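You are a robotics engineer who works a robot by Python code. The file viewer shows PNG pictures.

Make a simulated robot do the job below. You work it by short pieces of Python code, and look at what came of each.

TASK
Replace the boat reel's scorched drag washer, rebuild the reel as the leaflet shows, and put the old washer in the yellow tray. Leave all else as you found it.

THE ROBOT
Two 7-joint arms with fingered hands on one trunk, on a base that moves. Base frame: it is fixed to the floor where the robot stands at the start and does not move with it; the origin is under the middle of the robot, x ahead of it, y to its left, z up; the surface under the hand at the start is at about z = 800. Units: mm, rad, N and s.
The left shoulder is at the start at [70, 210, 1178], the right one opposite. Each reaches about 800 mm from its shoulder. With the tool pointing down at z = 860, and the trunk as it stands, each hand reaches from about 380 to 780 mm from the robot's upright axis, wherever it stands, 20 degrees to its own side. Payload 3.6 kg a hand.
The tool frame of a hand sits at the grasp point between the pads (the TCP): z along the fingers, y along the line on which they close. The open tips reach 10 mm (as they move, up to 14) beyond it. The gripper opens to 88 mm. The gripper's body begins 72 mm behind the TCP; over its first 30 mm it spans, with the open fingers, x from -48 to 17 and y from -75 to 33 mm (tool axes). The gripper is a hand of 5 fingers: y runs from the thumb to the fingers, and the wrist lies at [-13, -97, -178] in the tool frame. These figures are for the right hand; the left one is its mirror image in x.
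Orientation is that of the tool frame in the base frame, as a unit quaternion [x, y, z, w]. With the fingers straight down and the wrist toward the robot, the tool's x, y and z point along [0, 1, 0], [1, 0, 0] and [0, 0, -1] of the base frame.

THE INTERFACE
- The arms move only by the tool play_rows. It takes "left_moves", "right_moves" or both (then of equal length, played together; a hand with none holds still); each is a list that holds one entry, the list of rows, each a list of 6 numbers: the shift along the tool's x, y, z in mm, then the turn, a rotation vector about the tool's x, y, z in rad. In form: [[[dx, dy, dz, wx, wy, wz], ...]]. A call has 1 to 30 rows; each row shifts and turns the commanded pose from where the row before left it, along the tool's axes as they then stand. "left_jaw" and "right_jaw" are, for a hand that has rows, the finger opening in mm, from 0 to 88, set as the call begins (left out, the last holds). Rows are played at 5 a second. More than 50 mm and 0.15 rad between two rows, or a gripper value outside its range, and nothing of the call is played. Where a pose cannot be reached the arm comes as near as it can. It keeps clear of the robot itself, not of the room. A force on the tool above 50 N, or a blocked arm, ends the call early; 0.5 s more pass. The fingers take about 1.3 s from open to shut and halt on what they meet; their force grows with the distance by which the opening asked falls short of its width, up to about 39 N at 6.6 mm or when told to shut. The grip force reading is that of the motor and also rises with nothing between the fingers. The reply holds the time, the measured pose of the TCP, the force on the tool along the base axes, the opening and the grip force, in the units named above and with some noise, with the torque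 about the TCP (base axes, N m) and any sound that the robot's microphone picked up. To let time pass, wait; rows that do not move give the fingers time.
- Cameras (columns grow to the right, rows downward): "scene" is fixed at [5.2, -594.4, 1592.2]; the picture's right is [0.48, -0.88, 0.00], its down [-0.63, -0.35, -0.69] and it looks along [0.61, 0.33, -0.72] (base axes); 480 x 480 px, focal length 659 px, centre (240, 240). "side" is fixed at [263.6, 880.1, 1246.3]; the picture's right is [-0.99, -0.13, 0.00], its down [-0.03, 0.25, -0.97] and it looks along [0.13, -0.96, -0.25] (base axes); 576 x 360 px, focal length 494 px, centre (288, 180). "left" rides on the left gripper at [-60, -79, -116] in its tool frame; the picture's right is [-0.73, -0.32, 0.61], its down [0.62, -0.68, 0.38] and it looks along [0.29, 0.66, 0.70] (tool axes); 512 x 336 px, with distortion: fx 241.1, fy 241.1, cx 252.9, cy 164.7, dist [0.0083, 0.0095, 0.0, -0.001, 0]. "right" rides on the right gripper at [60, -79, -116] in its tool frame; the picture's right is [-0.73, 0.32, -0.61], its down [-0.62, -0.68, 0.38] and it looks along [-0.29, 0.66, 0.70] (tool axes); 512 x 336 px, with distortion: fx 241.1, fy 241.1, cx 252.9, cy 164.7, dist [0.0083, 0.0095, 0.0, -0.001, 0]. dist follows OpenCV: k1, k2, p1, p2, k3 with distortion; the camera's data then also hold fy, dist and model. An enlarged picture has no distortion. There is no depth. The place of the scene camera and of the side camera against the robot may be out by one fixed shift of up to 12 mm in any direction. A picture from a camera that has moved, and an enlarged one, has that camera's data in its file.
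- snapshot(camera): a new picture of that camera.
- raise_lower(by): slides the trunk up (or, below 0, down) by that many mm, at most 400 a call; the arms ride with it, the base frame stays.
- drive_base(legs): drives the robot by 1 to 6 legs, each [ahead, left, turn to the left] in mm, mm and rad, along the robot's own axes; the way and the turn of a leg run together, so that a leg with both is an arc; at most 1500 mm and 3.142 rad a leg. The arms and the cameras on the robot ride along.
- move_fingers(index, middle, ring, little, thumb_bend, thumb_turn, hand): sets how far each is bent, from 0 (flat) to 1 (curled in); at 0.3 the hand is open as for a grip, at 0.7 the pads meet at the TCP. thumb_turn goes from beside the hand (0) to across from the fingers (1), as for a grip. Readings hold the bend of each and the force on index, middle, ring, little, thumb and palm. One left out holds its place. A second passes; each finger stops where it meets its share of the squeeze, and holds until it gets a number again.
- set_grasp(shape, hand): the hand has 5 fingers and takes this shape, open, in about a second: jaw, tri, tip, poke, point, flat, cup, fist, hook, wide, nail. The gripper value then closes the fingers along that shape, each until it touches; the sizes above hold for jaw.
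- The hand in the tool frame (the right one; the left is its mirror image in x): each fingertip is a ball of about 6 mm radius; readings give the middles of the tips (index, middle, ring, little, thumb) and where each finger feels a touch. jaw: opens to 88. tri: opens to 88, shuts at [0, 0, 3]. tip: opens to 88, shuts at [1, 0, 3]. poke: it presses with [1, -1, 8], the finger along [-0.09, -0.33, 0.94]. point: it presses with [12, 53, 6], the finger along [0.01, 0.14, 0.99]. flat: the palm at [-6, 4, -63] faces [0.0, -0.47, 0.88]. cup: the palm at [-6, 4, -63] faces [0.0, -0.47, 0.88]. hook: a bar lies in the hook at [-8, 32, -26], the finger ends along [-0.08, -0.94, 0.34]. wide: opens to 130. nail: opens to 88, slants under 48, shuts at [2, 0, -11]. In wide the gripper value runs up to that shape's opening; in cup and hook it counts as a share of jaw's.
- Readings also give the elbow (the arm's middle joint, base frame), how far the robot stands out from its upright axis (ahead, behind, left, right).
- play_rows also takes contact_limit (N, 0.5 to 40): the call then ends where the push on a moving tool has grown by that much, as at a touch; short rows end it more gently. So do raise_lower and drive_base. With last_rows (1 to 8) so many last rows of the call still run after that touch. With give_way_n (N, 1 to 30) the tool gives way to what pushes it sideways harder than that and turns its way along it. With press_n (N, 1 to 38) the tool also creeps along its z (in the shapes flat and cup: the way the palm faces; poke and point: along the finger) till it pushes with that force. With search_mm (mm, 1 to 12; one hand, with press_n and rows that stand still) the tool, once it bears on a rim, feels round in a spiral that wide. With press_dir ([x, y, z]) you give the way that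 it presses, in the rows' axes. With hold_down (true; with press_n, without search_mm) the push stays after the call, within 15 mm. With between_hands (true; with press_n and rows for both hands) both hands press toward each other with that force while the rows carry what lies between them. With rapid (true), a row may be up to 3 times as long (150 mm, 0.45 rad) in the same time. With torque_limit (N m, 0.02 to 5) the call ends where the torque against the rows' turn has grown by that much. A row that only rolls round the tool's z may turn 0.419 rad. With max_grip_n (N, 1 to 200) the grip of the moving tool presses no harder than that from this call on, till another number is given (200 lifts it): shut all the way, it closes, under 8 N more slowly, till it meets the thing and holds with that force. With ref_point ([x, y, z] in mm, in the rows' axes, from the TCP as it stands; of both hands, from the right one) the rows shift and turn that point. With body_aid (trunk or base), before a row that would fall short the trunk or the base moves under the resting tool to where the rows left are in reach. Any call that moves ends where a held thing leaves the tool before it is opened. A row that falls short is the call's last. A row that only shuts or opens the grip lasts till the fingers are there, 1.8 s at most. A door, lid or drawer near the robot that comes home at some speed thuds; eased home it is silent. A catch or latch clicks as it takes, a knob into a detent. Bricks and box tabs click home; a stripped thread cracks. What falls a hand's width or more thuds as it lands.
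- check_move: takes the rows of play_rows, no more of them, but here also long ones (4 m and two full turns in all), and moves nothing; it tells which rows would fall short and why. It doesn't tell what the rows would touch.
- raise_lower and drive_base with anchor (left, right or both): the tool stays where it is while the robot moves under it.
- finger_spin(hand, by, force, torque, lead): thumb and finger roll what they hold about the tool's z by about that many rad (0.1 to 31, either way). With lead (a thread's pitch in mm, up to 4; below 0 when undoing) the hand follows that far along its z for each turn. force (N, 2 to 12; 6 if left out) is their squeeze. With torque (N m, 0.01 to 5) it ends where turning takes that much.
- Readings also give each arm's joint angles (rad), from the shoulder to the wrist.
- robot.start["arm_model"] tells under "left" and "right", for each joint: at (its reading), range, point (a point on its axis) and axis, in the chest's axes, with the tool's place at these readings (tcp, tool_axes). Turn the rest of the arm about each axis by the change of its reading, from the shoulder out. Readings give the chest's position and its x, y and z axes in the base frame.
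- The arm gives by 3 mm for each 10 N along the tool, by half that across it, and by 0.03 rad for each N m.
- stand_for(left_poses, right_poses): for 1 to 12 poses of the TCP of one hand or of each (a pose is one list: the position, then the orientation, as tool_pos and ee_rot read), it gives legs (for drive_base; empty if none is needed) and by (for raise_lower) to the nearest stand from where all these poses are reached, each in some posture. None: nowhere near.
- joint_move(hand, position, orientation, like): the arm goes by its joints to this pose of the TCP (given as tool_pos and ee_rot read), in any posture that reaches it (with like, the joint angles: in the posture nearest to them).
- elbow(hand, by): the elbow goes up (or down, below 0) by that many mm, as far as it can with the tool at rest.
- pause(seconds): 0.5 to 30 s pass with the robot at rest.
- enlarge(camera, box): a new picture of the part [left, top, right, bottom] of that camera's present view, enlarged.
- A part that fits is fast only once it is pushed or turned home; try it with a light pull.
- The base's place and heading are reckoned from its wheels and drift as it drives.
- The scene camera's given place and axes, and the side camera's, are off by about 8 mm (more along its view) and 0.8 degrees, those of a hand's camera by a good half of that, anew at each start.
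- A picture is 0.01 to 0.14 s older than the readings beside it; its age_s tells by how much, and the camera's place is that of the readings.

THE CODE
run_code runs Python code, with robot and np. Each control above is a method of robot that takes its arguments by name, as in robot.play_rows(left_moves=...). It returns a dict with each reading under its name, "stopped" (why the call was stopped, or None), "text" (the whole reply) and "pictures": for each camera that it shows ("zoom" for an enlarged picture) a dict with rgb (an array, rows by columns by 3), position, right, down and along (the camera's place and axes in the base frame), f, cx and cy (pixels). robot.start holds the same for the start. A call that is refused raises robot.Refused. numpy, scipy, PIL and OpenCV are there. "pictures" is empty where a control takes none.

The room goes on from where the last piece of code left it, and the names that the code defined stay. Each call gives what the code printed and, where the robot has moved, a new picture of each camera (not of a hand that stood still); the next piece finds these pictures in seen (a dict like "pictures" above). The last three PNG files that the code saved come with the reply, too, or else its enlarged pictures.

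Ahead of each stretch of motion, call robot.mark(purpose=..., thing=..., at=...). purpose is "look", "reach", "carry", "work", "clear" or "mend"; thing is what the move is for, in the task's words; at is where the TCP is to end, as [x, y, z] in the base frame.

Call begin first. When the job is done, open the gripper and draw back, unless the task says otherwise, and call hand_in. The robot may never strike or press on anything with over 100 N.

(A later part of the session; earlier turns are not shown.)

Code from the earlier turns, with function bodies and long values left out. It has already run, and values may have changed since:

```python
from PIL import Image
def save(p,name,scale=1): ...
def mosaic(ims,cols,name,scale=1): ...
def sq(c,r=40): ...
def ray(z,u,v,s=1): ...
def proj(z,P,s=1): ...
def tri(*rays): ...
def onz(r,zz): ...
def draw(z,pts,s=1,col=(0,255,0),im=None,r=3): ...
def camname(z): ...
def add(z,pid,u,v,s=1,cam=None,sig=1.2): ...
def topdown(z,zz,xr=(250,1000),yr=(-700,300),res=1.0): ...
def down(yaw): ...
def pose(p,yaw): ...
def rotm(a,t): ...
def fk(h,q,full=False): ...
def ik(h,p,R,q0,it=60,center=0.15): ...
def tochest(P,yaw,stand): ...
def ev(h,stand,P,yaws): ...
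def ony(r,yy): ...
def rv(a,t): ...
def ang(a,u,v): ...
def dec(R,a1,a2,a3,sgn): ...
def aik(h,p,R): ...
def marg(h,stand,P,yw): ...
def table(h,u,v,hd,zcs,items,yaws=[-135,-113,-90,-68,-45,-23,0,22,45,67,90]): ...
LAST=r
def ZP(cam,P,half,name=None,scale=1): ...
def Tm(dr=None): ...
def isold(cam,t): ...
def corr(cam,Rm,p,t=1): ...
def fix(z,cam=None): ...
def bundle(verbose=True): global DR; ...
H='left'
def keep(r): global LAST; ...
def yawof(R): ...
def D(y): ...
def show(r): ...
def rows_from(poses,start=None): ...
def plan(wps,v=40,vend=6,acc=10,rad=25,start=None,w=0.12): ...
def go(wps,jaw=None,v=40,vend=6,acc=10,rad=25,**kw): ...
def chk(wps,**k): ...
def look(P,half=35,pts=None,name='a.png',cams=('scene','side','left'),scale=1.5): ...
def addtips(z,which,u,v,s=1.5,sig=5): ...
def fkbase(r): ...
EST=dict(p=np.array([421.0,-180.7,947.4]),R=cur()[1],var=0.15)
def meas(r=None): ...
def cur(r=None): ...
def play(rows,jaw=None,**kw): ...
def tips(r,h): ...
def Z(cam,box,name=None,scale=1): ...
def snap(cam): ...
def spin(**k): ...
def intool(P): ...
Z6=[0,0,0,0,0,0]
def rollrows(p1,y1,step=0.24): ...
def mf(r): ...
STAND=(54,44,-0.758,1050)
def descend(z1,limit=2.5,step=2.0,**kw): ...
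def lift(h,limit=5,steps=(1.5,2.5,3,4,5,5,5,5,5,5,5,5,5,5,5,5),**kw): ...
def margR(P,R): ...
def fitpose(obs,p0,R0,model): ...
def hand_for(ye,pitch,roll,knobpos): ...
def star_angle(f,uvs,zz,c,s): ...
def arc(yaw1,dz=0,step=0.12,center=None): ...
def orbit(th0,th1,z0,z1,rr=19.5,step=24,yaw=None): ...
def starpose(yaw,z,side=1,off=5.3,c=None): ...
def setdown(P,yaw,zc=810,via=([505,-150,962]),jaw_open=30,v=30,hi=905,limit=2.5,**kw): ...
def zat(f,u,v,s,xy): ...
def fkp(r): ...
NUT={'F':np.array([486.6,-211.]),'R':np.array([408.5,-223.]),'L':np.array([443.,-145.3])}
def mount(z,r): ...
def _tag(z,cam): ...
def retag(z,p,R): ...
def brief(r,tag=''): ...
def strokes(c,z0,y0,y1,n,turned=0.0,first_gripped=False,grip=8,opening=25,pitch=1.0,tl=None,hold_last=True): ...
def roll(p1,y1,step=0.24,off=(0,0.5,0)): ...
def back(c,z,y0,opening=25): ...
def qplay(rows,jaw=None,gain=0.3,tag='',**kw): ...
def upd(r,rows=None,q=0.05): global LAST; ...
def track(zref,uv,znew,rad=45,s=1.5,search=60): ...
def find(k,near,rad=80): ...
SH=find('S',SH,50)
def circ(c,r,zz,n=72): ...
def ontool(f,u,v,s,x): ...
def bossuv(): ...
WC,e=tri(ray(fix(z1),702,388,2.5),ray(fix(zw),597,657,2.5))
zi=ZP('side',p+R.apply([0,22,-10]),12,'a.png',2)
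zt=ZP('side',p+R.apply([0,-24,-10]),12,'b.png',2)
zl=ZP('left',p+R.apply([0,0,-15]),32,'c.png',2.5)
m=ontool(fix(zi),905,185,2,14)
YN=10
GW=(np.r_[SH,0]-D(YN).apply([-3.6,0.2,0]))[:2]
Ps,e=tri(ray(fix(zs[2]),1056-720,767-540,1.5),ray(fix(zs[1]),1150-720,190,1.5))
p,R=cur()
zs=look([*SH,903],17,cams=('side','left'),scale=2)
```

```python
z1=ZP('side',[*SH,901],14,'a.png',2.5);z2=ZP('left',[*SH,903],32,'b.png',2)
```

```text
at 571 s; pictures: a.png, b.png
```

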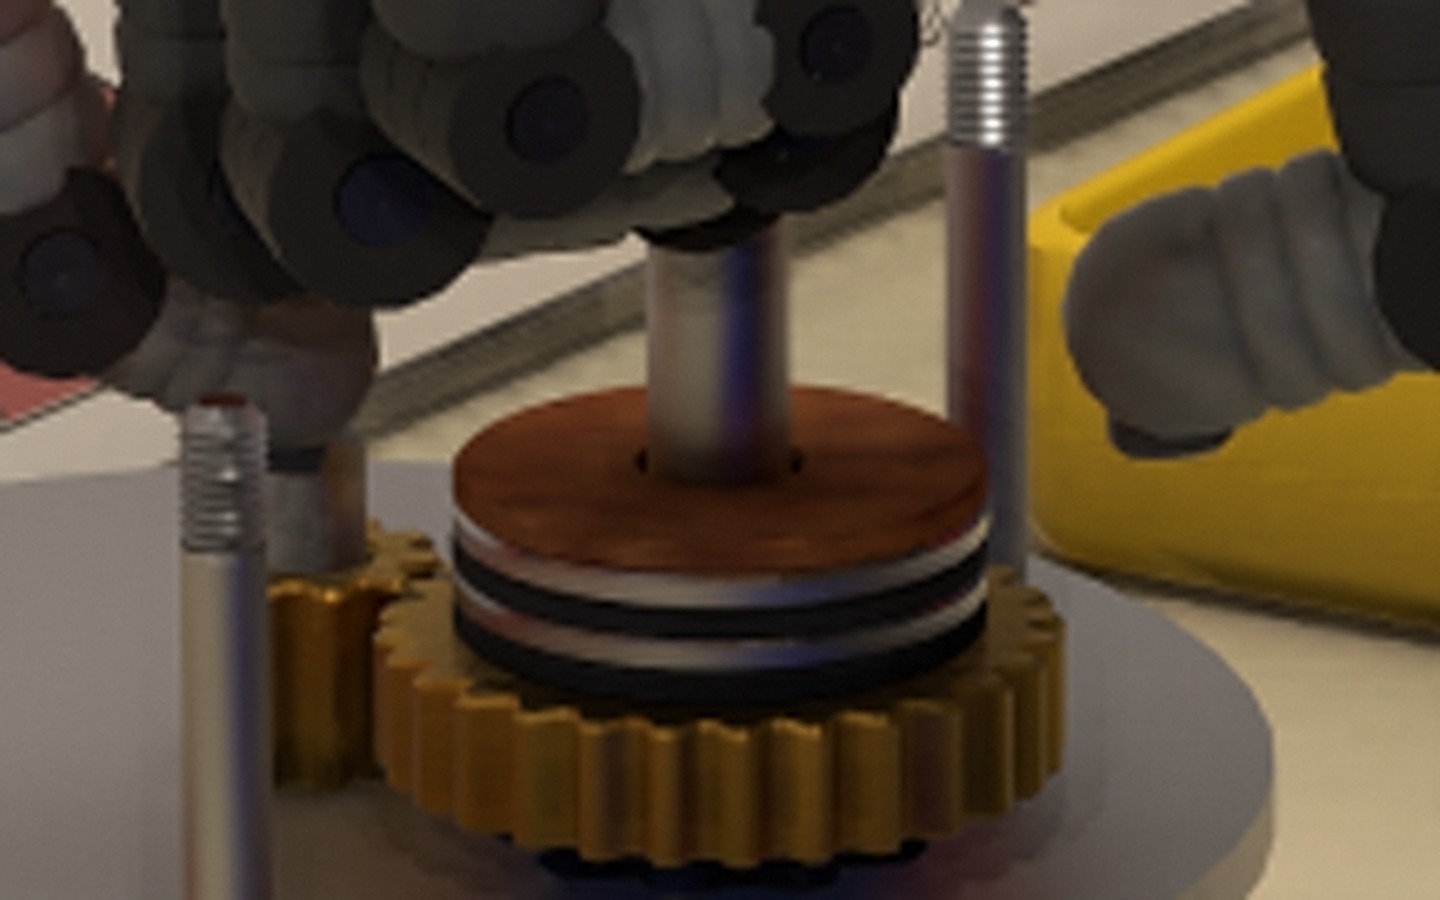

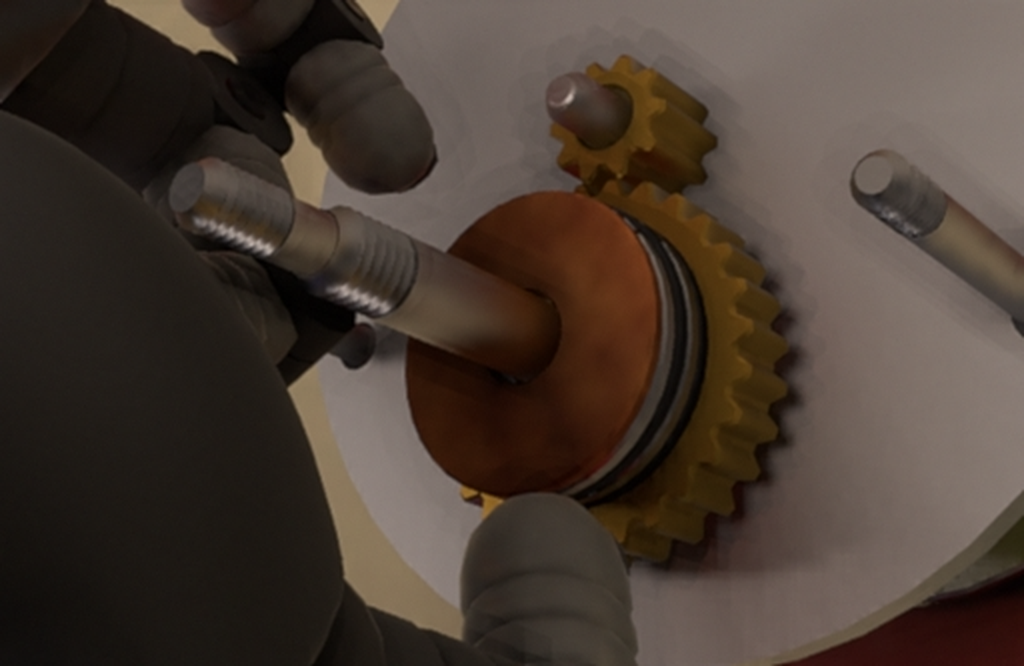

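```python
Pw=onz(ray(fix(z2),533,345,2),900.5);print(Pw,intool(Pw))
r=qplay([[-0.3,0.2,1.4,0,0,0],[-0.2,0.1,1.4,0,0,0],[0,0,0.9,0,0,0],Z6],jaw=31,tag='down');print(LAST['left_fingertips'])
z1=ZP('side',[*SH,901],14,'a.png',2.5);z2=ZP('left',[*SH,903],32,'b.png',2)
```

```text
[ 418.06 -180.49  900.5 ] [-4.01 -1.08 -1.78]
down t 572.1 p [ 420.  -176.1  894. ] yaw 10 F [ 0.5 -0.4  0.2] Mz -0.02 open 30.1 ff [0.1, 0.0, 0.1]  
[[-1.0, 21.0, -9.5], [7.7, -2.9, -38.9], [20.5, -5.7, -46.5], [29.4, -7.6, -52.0], [-1.2, -22.3, -10.8]]
at 572 s; pictures: scene, left, side, a.png, b.png
```

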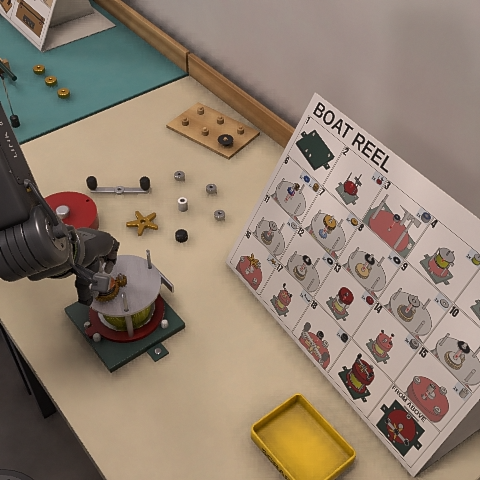

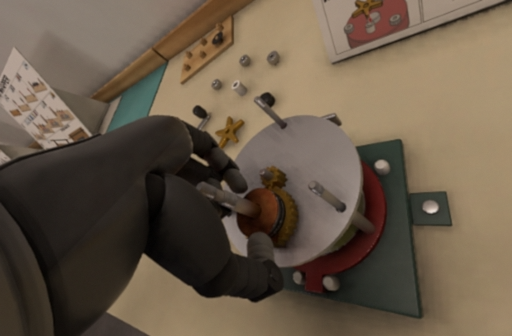

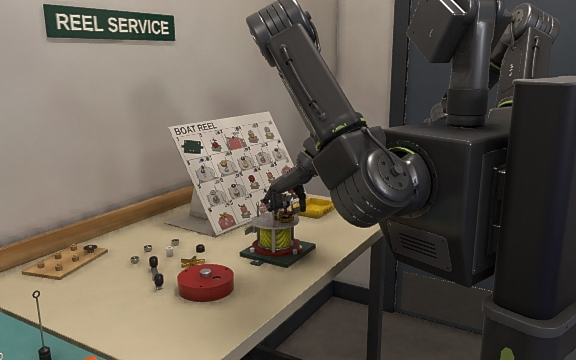

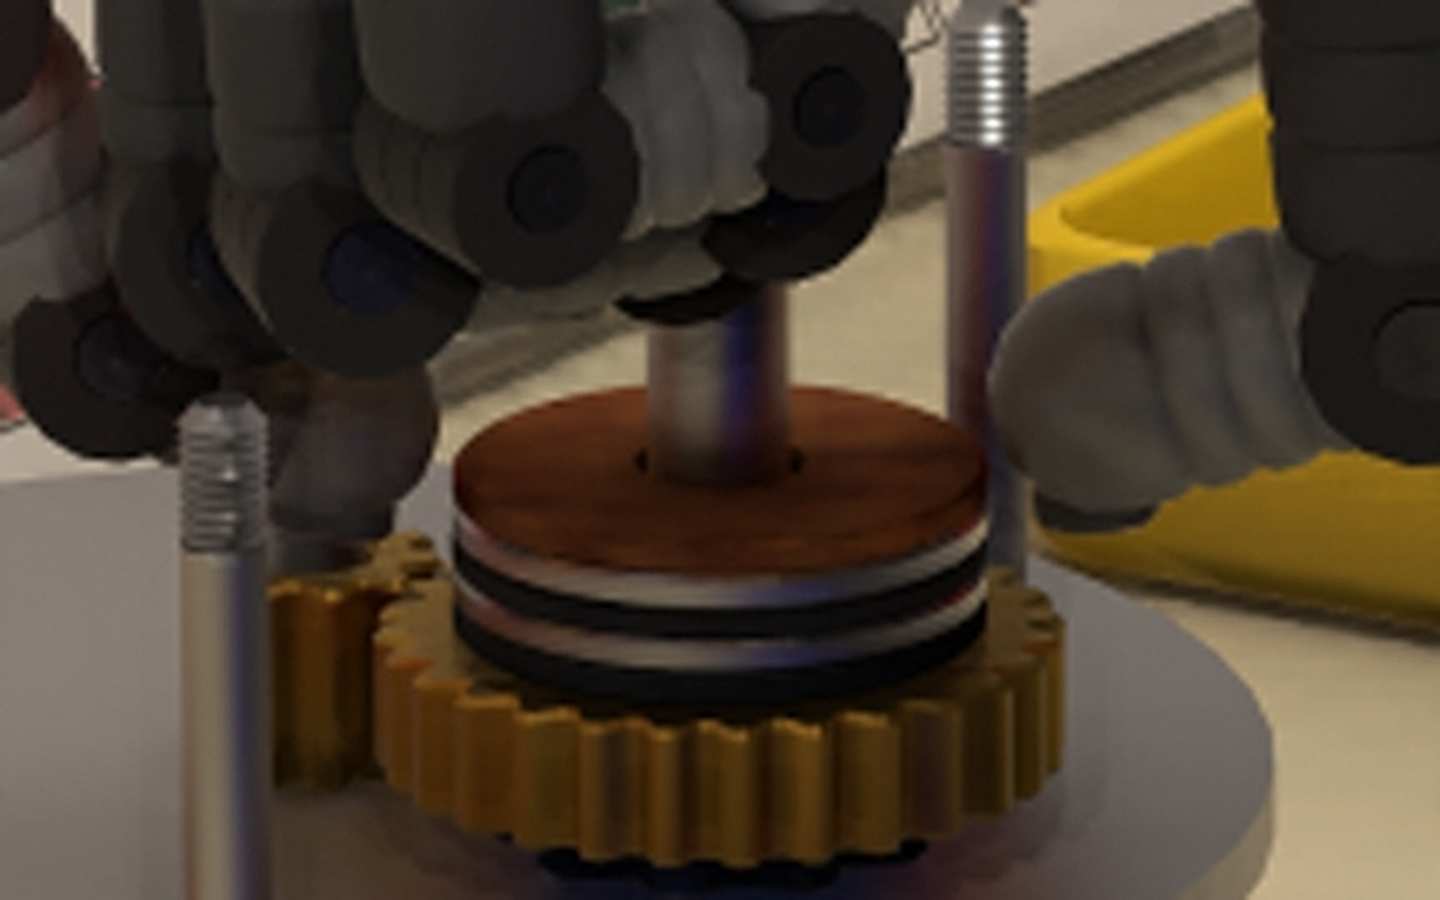

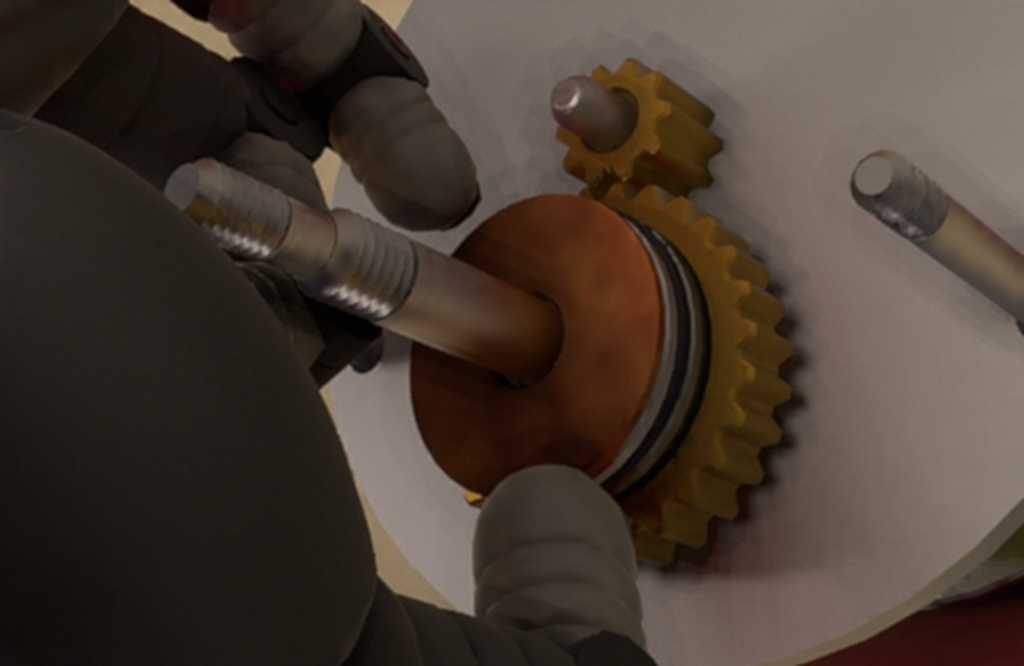

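```python
robot.mark(purpose='carry',thing='scorched drag washer',at=[*GW,900])
r=qplay([Z6]*5,jaw=18,max_grip_n=3,tag='pinch');print(LAST['left_fingertips'],LAST['left_touch'])
za=ZP('side',[*SH,901],14)
r=qplay([[0,0,-0.7,0,0,0],[0,0,-1.2,0,0,0],[0,0,-1.5,0,0,0],[0,0,-1.6,0,0,0]],tag='lift');print(LAST['left_fingertips'],LAST['left_touch'])
zb=ZP('side',[*SH,901],14);z2=ZP('left',[*SH,903],32,'b.png',2)
mosaic([za,zb],1,'a.png',2)
```

```text
pinch t 574.2 p [ 419.5 -176.5  894.2] yaw 10 F [0.24 0.07 0.41] Mz 0.01 open 16.7 ff [1.5, 0.0, 1.3]  
[[-1.8, 12.9, -10.5], [6.4, -2.7, -42.6], [21.2, -6.2, -49.8], [31.3, -6.2, -55.0], [-1.7, -15.0, -11.9]] [[-0.9, 12.1, -6.3], None, None, None, [-4.2, -14.0, -7.3]]
lift t 575.6 p [ 419.1 -177.6  900. ] yaw 10 F [-0.6  0.1  0.2] Mz -0.02 open 17.8 ff [1.9, 0.0, 1.4]  
[[-2.2, 14.0, -11.5], [6.4, -2.7, -42.6], [21.4, -4.9, -49.7], [31.5, -7.3, -53.8], [-1.7, -15.0, -11.9]] [[-1.0, 11.7, -5.6], None, None, None, [-3.1, -14.3, -6.4]]
at 576 s; pictures: scene, left, side, b.png, a.png
```

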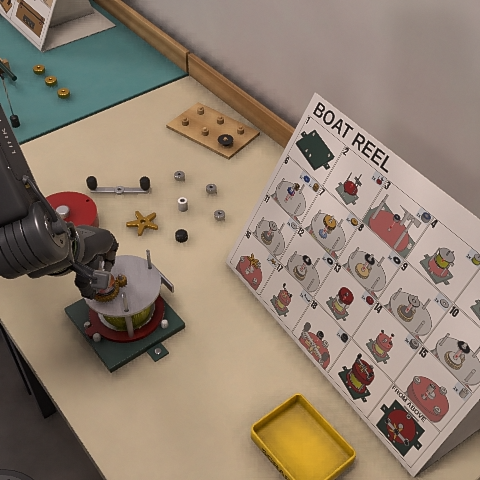

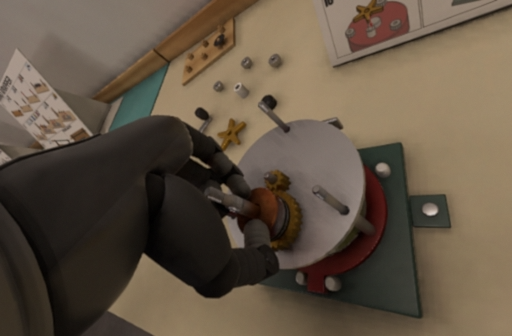

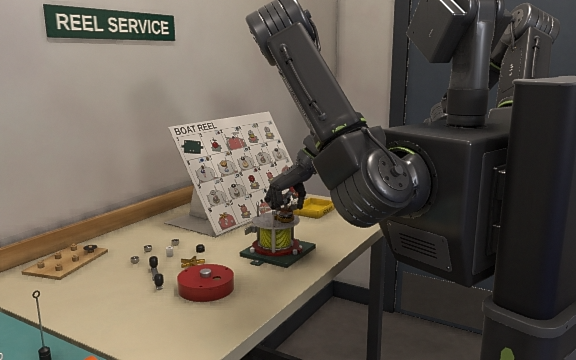

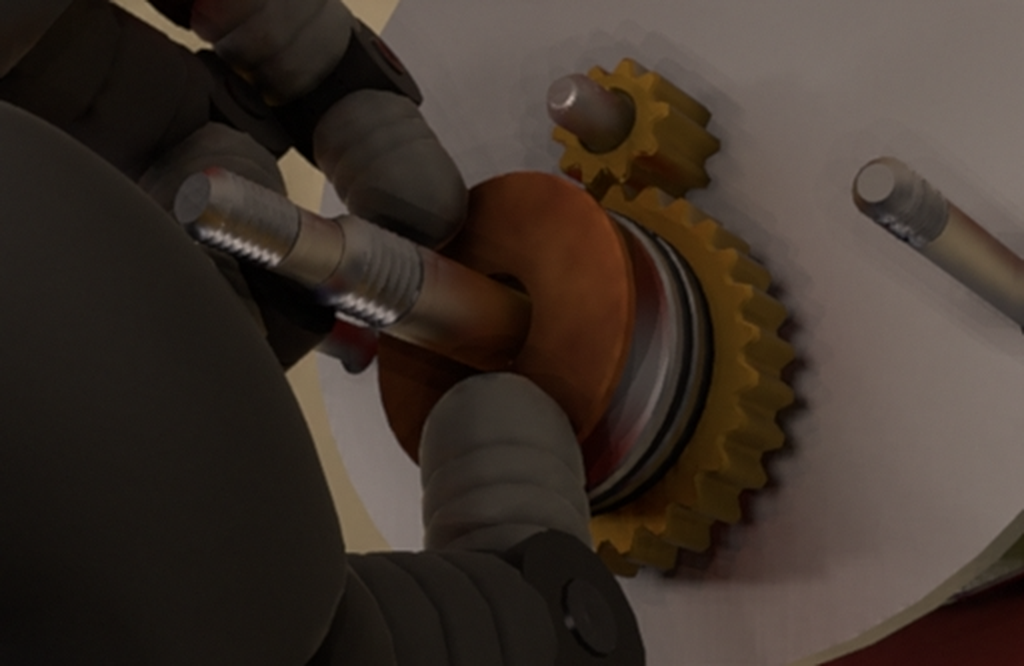

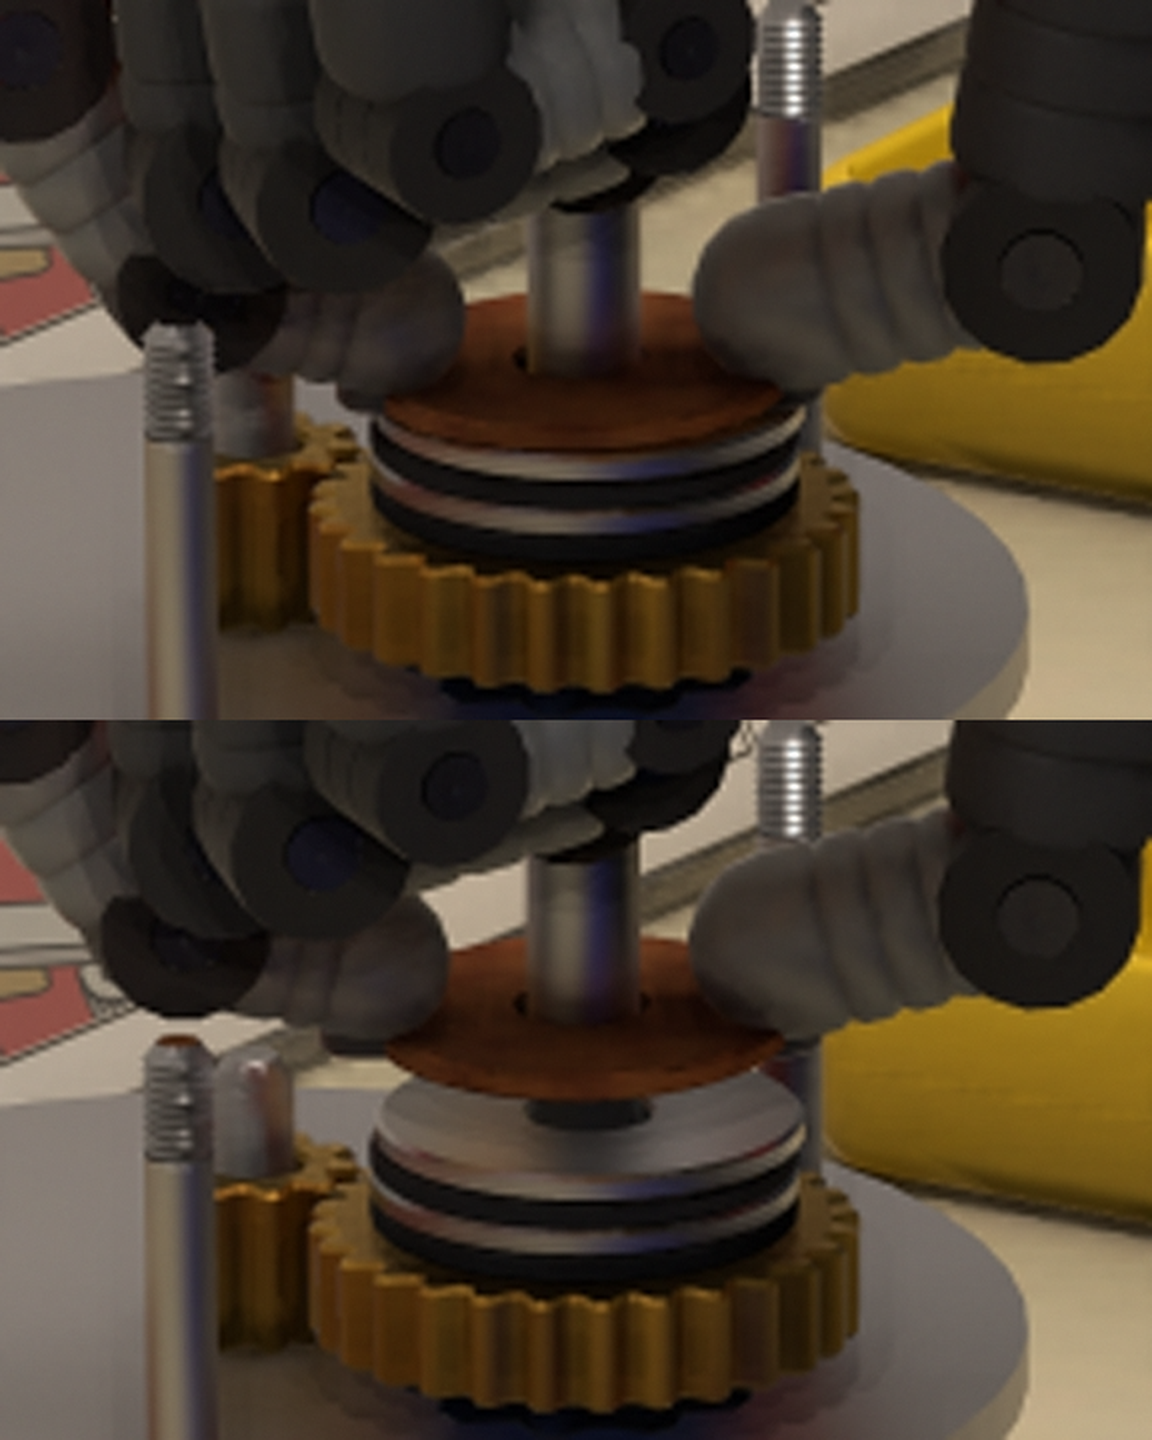

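```python
robot.mark(purpose='carry',thing='scorched drag washer',at=[*GW,955])
p,R=cur()
r=play(rows_from([(p+[0,0,z],R) for z in (2,5,9,13.5,18,22.5,27,31.5,36,40.5,45,49.5,53,55)]),contact_limit=2.5)
zt=Z('scene',[240,370,360,480],'a.png',2);z2=ZP('left',cur()[0],32,'b.png',2)
zs_=ZP('side',[*SH,925],32,'c.png',2)
```

```text
t 579.1 stop: None | p [ 419.  -177.8  952.3] yaw 10.3 tilt [ 0.01 -0.16] F [-0.2, -0.2, 0.4] M [0.06, 0.02, 0.03] open 18.2 grip 0.8 ff [1.7, 0.0, 0.0, 0.0, 0.8, 0.0]
   tips [[-2.2, 14.0, -11.5], [7.0, -4.4, -42.2], [21.0, -6.0, -48.9], [31.4, -7.3, -53.2], [-1.7, -15.0, -11.9]] q [2.587, 0.15, -2.292, 2.105, 1.908, -1.299, 2.419] chest z 1050.7
   * left_touch: [[-0.3, 12.1, -6.2], -, -, -, [-3.8, -14.8, -6.2]]
   * left joints allow a turn about the tool's z of: [3.491, -0.698]
   est [ 419.15 -177.13  954.01]
at 579 s; pictures: scene, left, side, a.png, b.png, c.png
```

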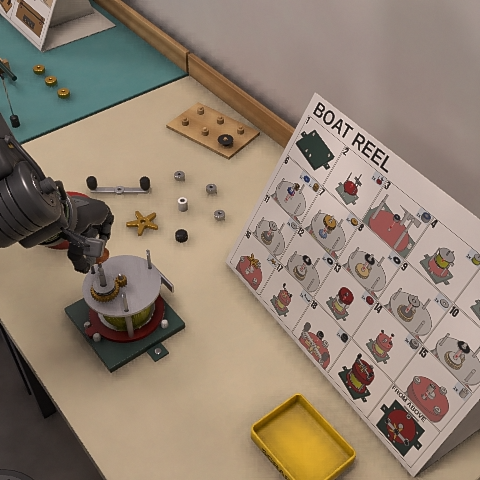

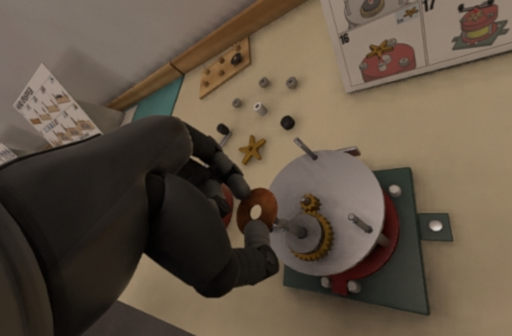

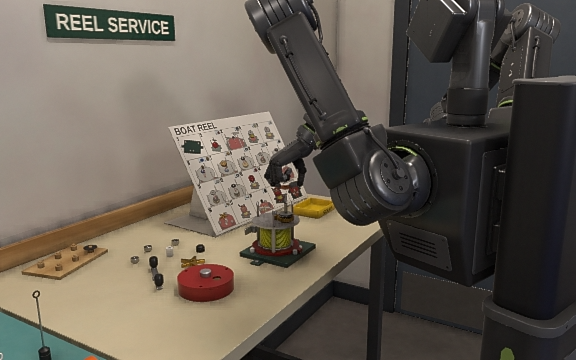

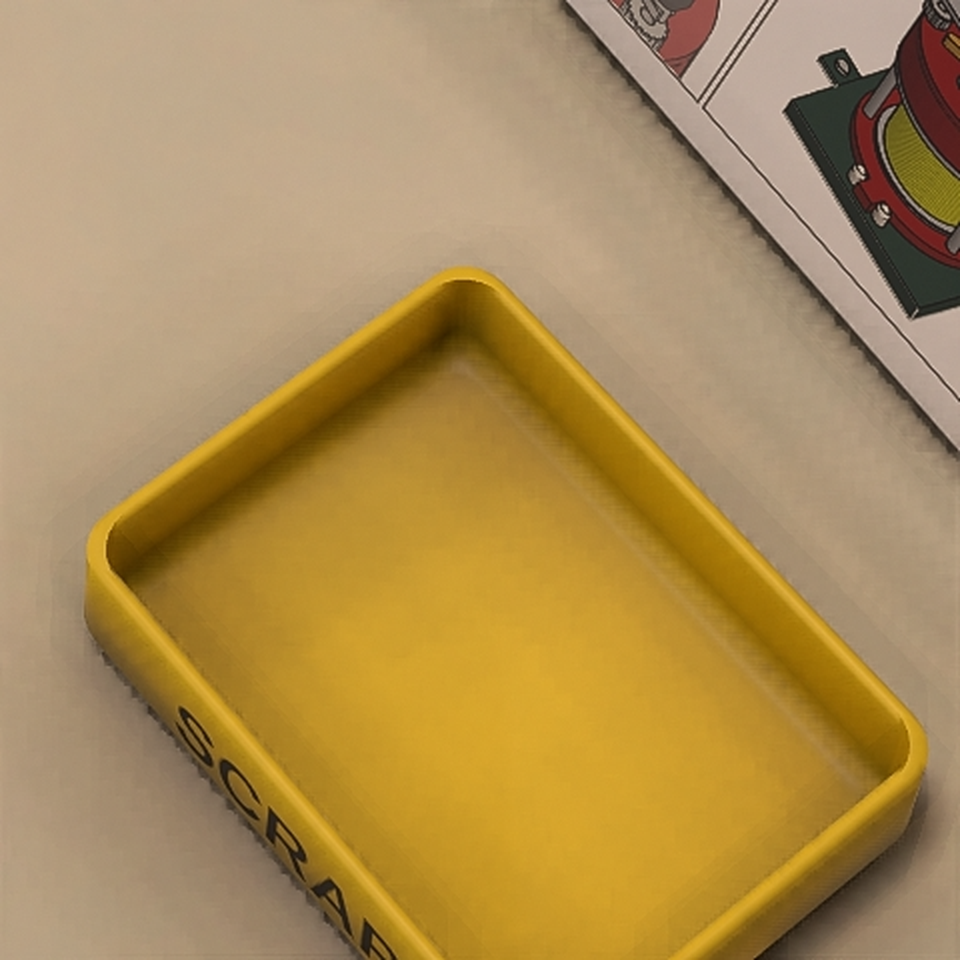

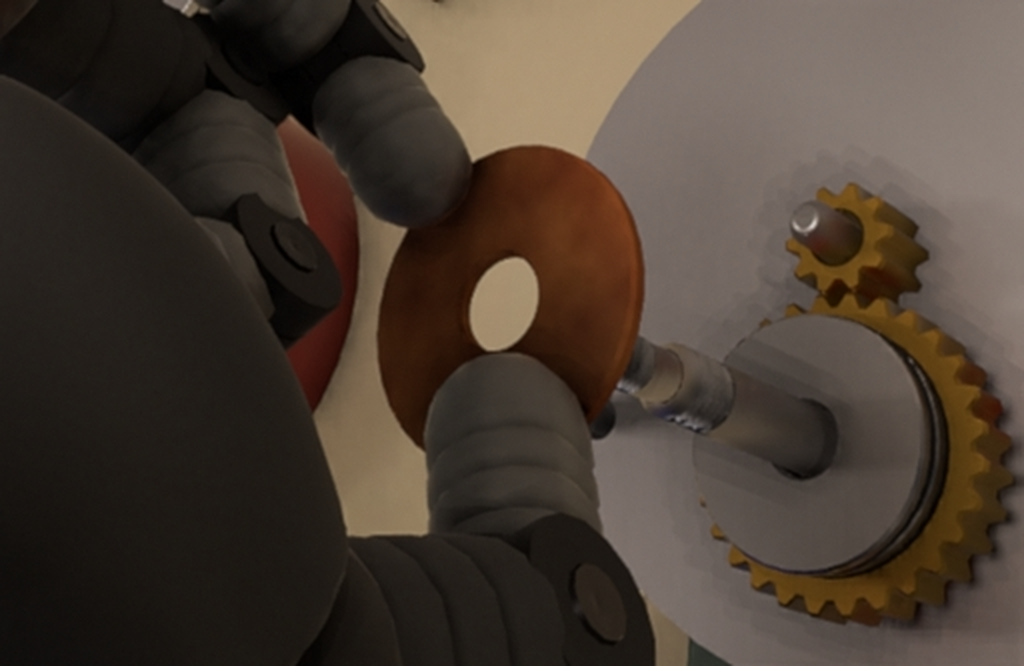

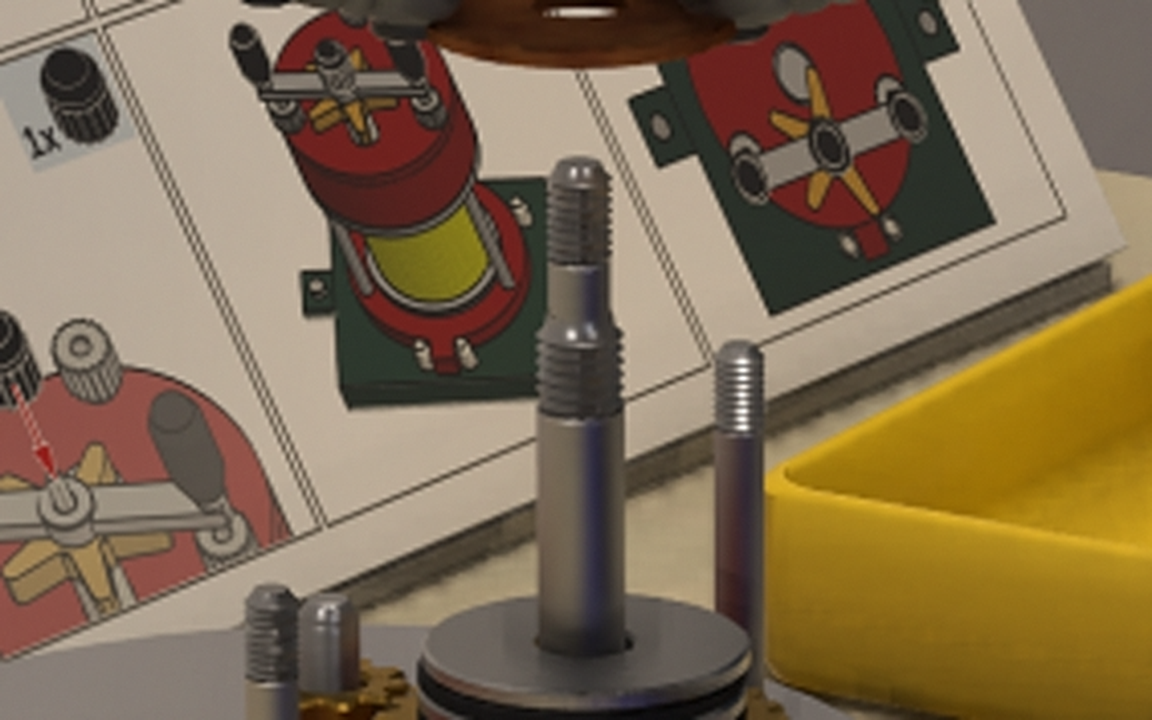

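```python
f=fix(zt)
A_,B_,C_=[onz(ray(f,u,v,2),822) for u,v in ((468,268),(95,548),(925,752))];print(A_,B_,C_,np.linalg.norm(A_-B_),np.linalg.norm(A_-C_))
TC=(B_+C_)/2;ul=(C_-A_)/np.linalg.norm(C_-A_);us=(B_-A_)/np.linalg.norm(B_-A_);print(TC,np.degrees(np.arctan2(ul[1],ul[0])))
print('leaflet foot',[onz(ray(f,u,v,2),803) for u,v in ((565,0),(958,450))])
for s in (0,10,20,30):
    P=TC-ul*s
    print(s,P[:2],[round(float(marg(H,STAND,np.r_[P[:2],812],yw)),2) for yw in (-114,-105,-95,-85,-75,-65,-55)])
for yw in (-110,-95,-80):
    P=TC-ul*10
    chk([([410,-260,960],-30),([*P[:2],880],yw),([*P[:2],812],yw)],v=36)
```

```text
[ 433.66 -466.56  822.  ] [ 360.85 -435.04  822.  ] [ 390.36 -562.72  822.  ] 79.33322471880918 105.46295665824499
[ 375.61 -498.88  822.  ] -114.23975091856666
leaflet foot [array([ 500.37, -456.62,  803.  ]), array([ 451.35, -547.98,  803.  ])]
0 [ 375.61 -498.88] [-1.0, -1.0, 0.22, 0.23, 0.21, -1.0, -1.0]
10 [ 379.71 -489.76] [-1.0, 0.24, 0.27, 0.28, 0.26, 0.23, -1.0]
20 [ 383.82 -480.64] [0.25, 0.3, 0.32, 0.32, 0.31, 0.27, 0.23]
30 [ 387.92 -471.52] [0.31, 0.35, 0.37, 0.36, 0.35, 0.32, 0.27]
23 every row is in reach
left fingertips at the last pose, as now bent (base frame): [[372.0, -502.0, 822.0], [386.0, -488.0, 853.0], [400.0, -491.0, 859.0], [410.0, -493.0, 864.0], [382.0, -474.0, 823.0]]
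21 every row is in reach
left fingertips at the last pose, as now bent (base frame): [[375.0, -503.0, 822.0], [386.0, -486.0, 853.0], [400.0, -485.0, 859.0], [410.0, -485.0, 864.0], [378.0, -474.0, 823.0]]
19 every row is in reach
left fingertips at the last pose, as now bent (base frame): [[379.0, -503.0, 822.0], [385.0, -484.0, 853.0], [398.0, -480.0, 859.0], [408.0, -477.0, 864.0], [374.0, -475.0, 823.0]]
at 579 s; pictures: scene, side
```

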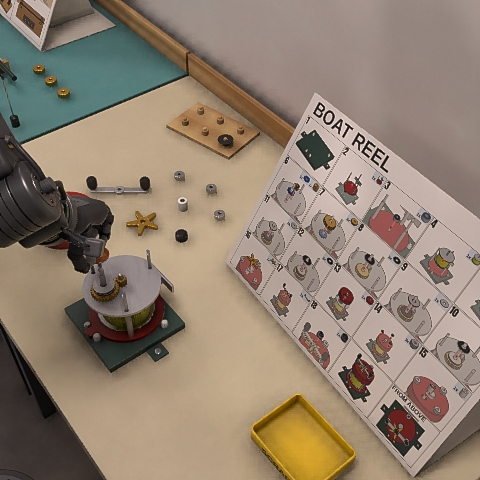

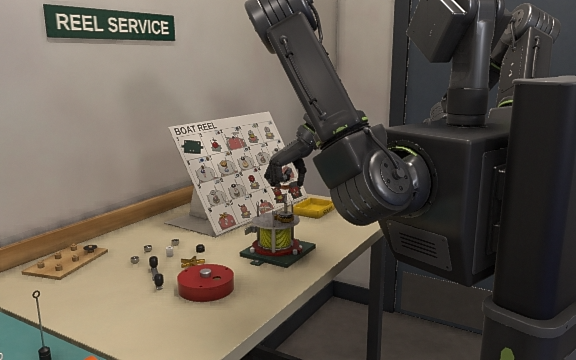

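```python
YT=-84;P=TC[:2]+[1.0,1.5]
robot.mark(purpose='carry',thing='scorched drag washer',at=[*P,803])
wps=[([415,-225,966],-5),([395,-380,945],-65),([*P,870],YT),([*P,828],YT)]
chk(wps,v=34,acc=6,vend=5,rad=45)
r=go(wps,v=34,acc=6,vend=5,rad=45);print(r['left_elbow'])
zs=look([*P,822],60,cams=('scene','left'))
```

```text
22 every row is in reach
left fingertips at the last pose, as now bent (base frame): [[375.0, -511.0, 838.0], [382.0, -492.0, 869.0], [395.0, -489.0, 875.0], [405.0, -487.0, 880.0], [372.0, -482.0, 839.0]]
t 584.1 stop: None | p [ 374.9 -496.9  826.1] yaw -84.0 tilt [-0.22 -0.24] F [0.1, 1.5, -0.3] M [0.0, 0.01, 0.01] open 15.0 grip 1.0 ff [2.2, 0.0, 0.0, 0.0, 4.4, 0.1]
   tips [[-1.9, 13.3, -10.3], [6.1, -2.9, -41.7], [21.2, -4.9, -48.9], [31.2, -7.1, -54.5], [-1.7, -15.0, -11.9]] q [1.524, -0.145, -1.665, 0.902, 1.323, -0.869, 0.449] chest z 1051.0
   * left_touch: [[-0.2, 9.7, -6.4], -, -, -, [-1.9, -14.7, -5.9]]
   * left joints allow a turn about the tool's z of: [0.524, -0.873]
   est [ 375.75 -497.14  827.05]
[416.1, -111.0, 1036.1]
at 584 s; pictures: scene, left, side, a.png
```

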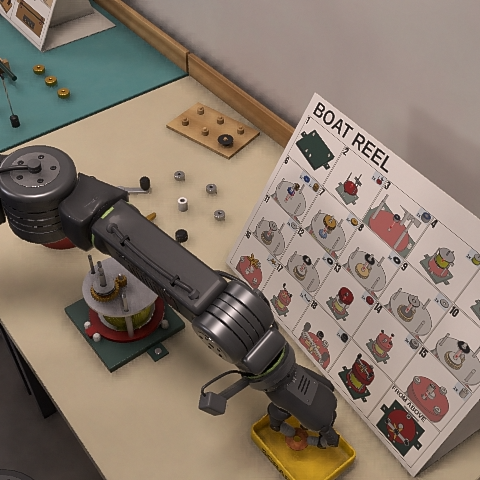

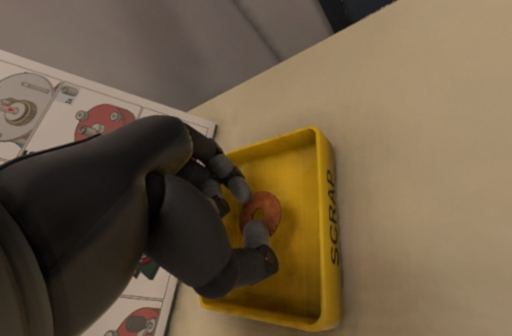

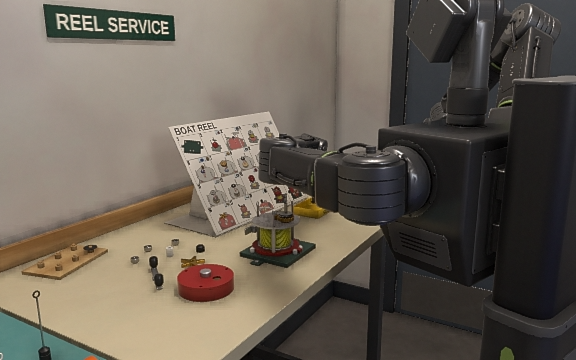

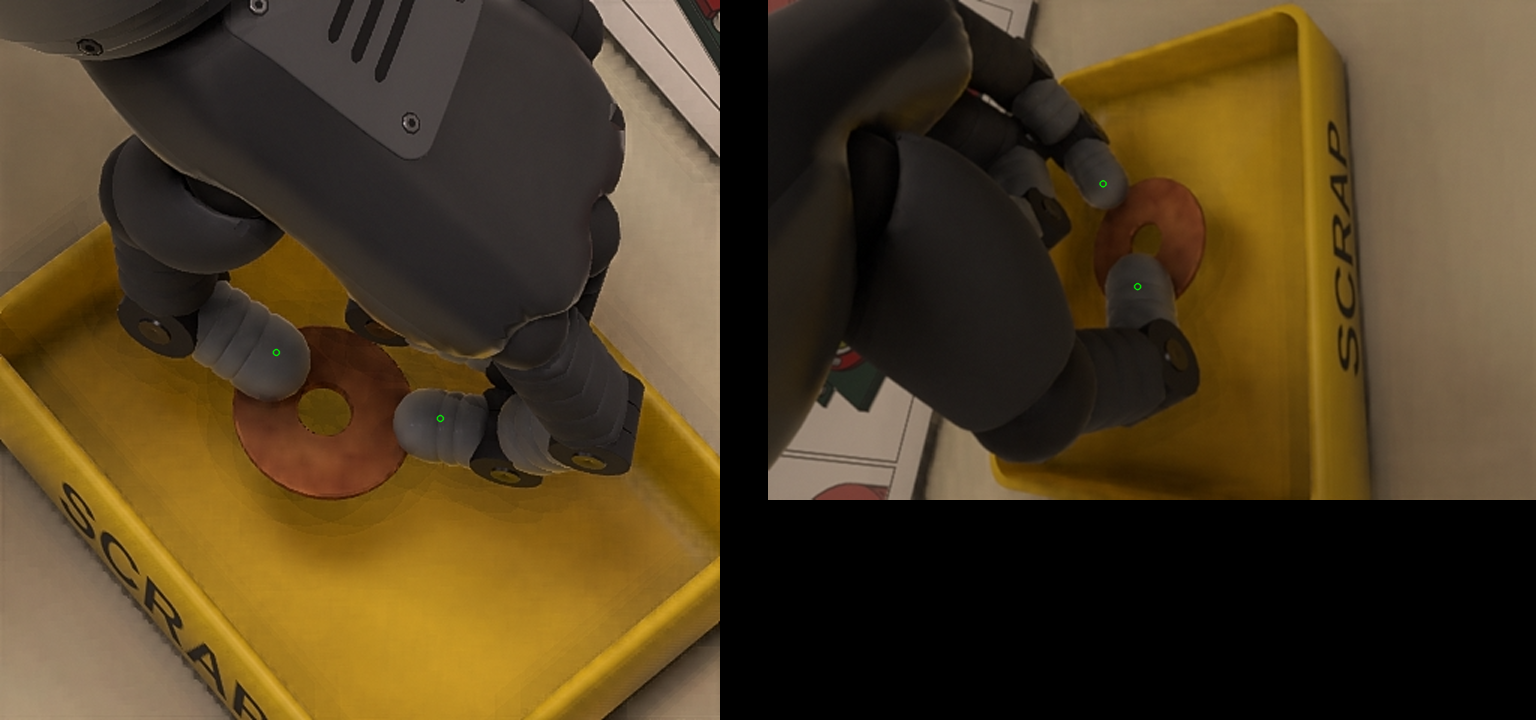

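```python
z=ZP('side',[*SH,965],80);f=fix(z)
im=draw(f,np.array([[*SH,zz] for zz in (944.5,960,980,1000,1020)]),2,(255,0,255));draw(f,np.array([LAST['left_elbow']]),2,(0,255,0),im)
Image.fromarray(im).save('a.png')
p,R=cur();print('wrist',p+R.apply([13,-97,-178]))
```

```text
wrist [ 378.84 -399.01 1004.88]
at 584 s; pictures: a.png
```

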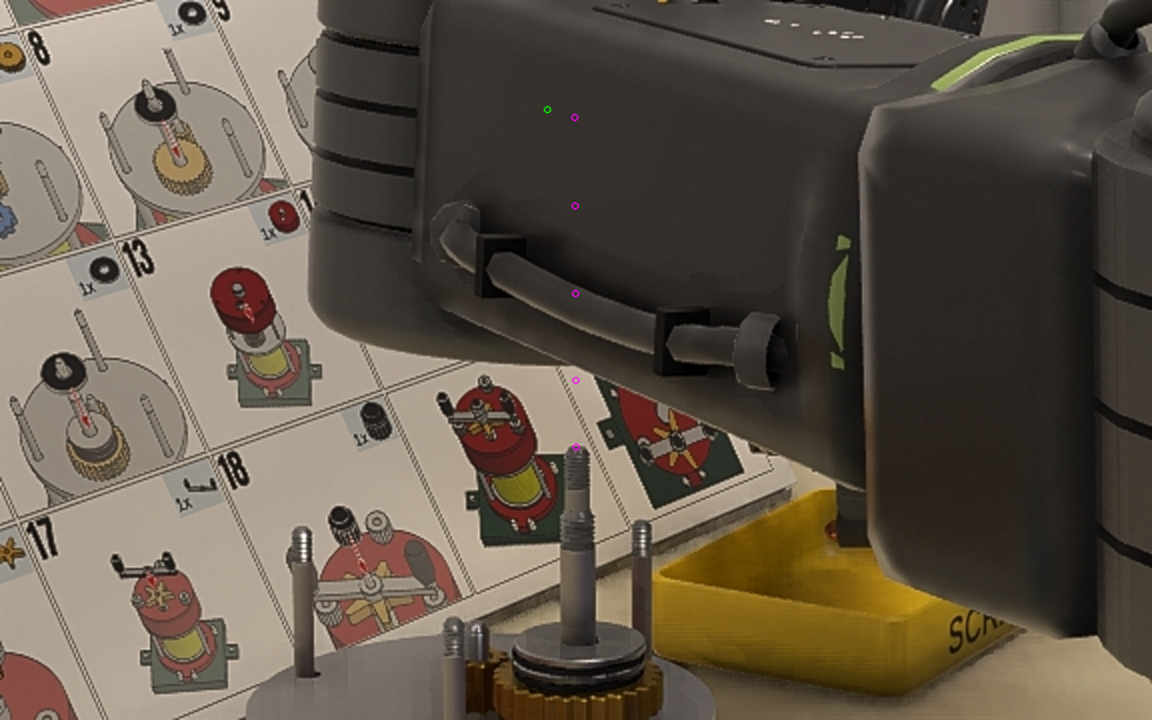

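```python
p,R=cur()
r=play(rows_from([(np.r_[P,z],R) for z in (824,819.5,815,810.5,806.5,803.5,802)]),contact_limit=2.5);print(r['left_elbow'])
robot.mark(purpose='clear',thing='scorched drag washer',at=[*P,860])
r=qplay([Z6,Z6],jaw=31,tag='open')
zs=look([*P,808],45,cams=('scene','left'))
```

```text
t 585.9 stop: None | p [ 376.7 -498.2  801. ] yaw -84.0 tilt [-0.11 -0.12] F [-0.2, 0.0, 0.5] M [0.04, 0.01, 0.01] open 15.0 grip 0.7 ff [2.5, 0.0, 0.0, 0.0, 4.6, 0.1]
   tips [[-1.9, 13.3, -10.3], [6.1, -2.9, -41.7], [21.5, -4.9, -47.1], [31.2, -7.1, -54.5], [-1.7, -15.0, -11.9]] q [1.475, -0.157, -1.677, 0.869, 1.297, -0.833, 0.436] chest z 1051.0
   * left_touch: [[-0.9, 10.1, -5.8], -, -, -, [-1.8, -14.8, -6.1]]
   * left joints allow a turn about the tool's z of: [0.524, -0.698]
   est [ 376.64 -497.69  801.62]
[412.8, -107.1, 1017.0]
open t 587.7 p [ 376.9 -498.1  801. ] yaw -84 F [-0.08 -0.08  0.09] Mz 0.01 open 31.8 ff [0.0, 0.0, 2.8]
at 588 s; pictures: scene, left, side, a.png
```

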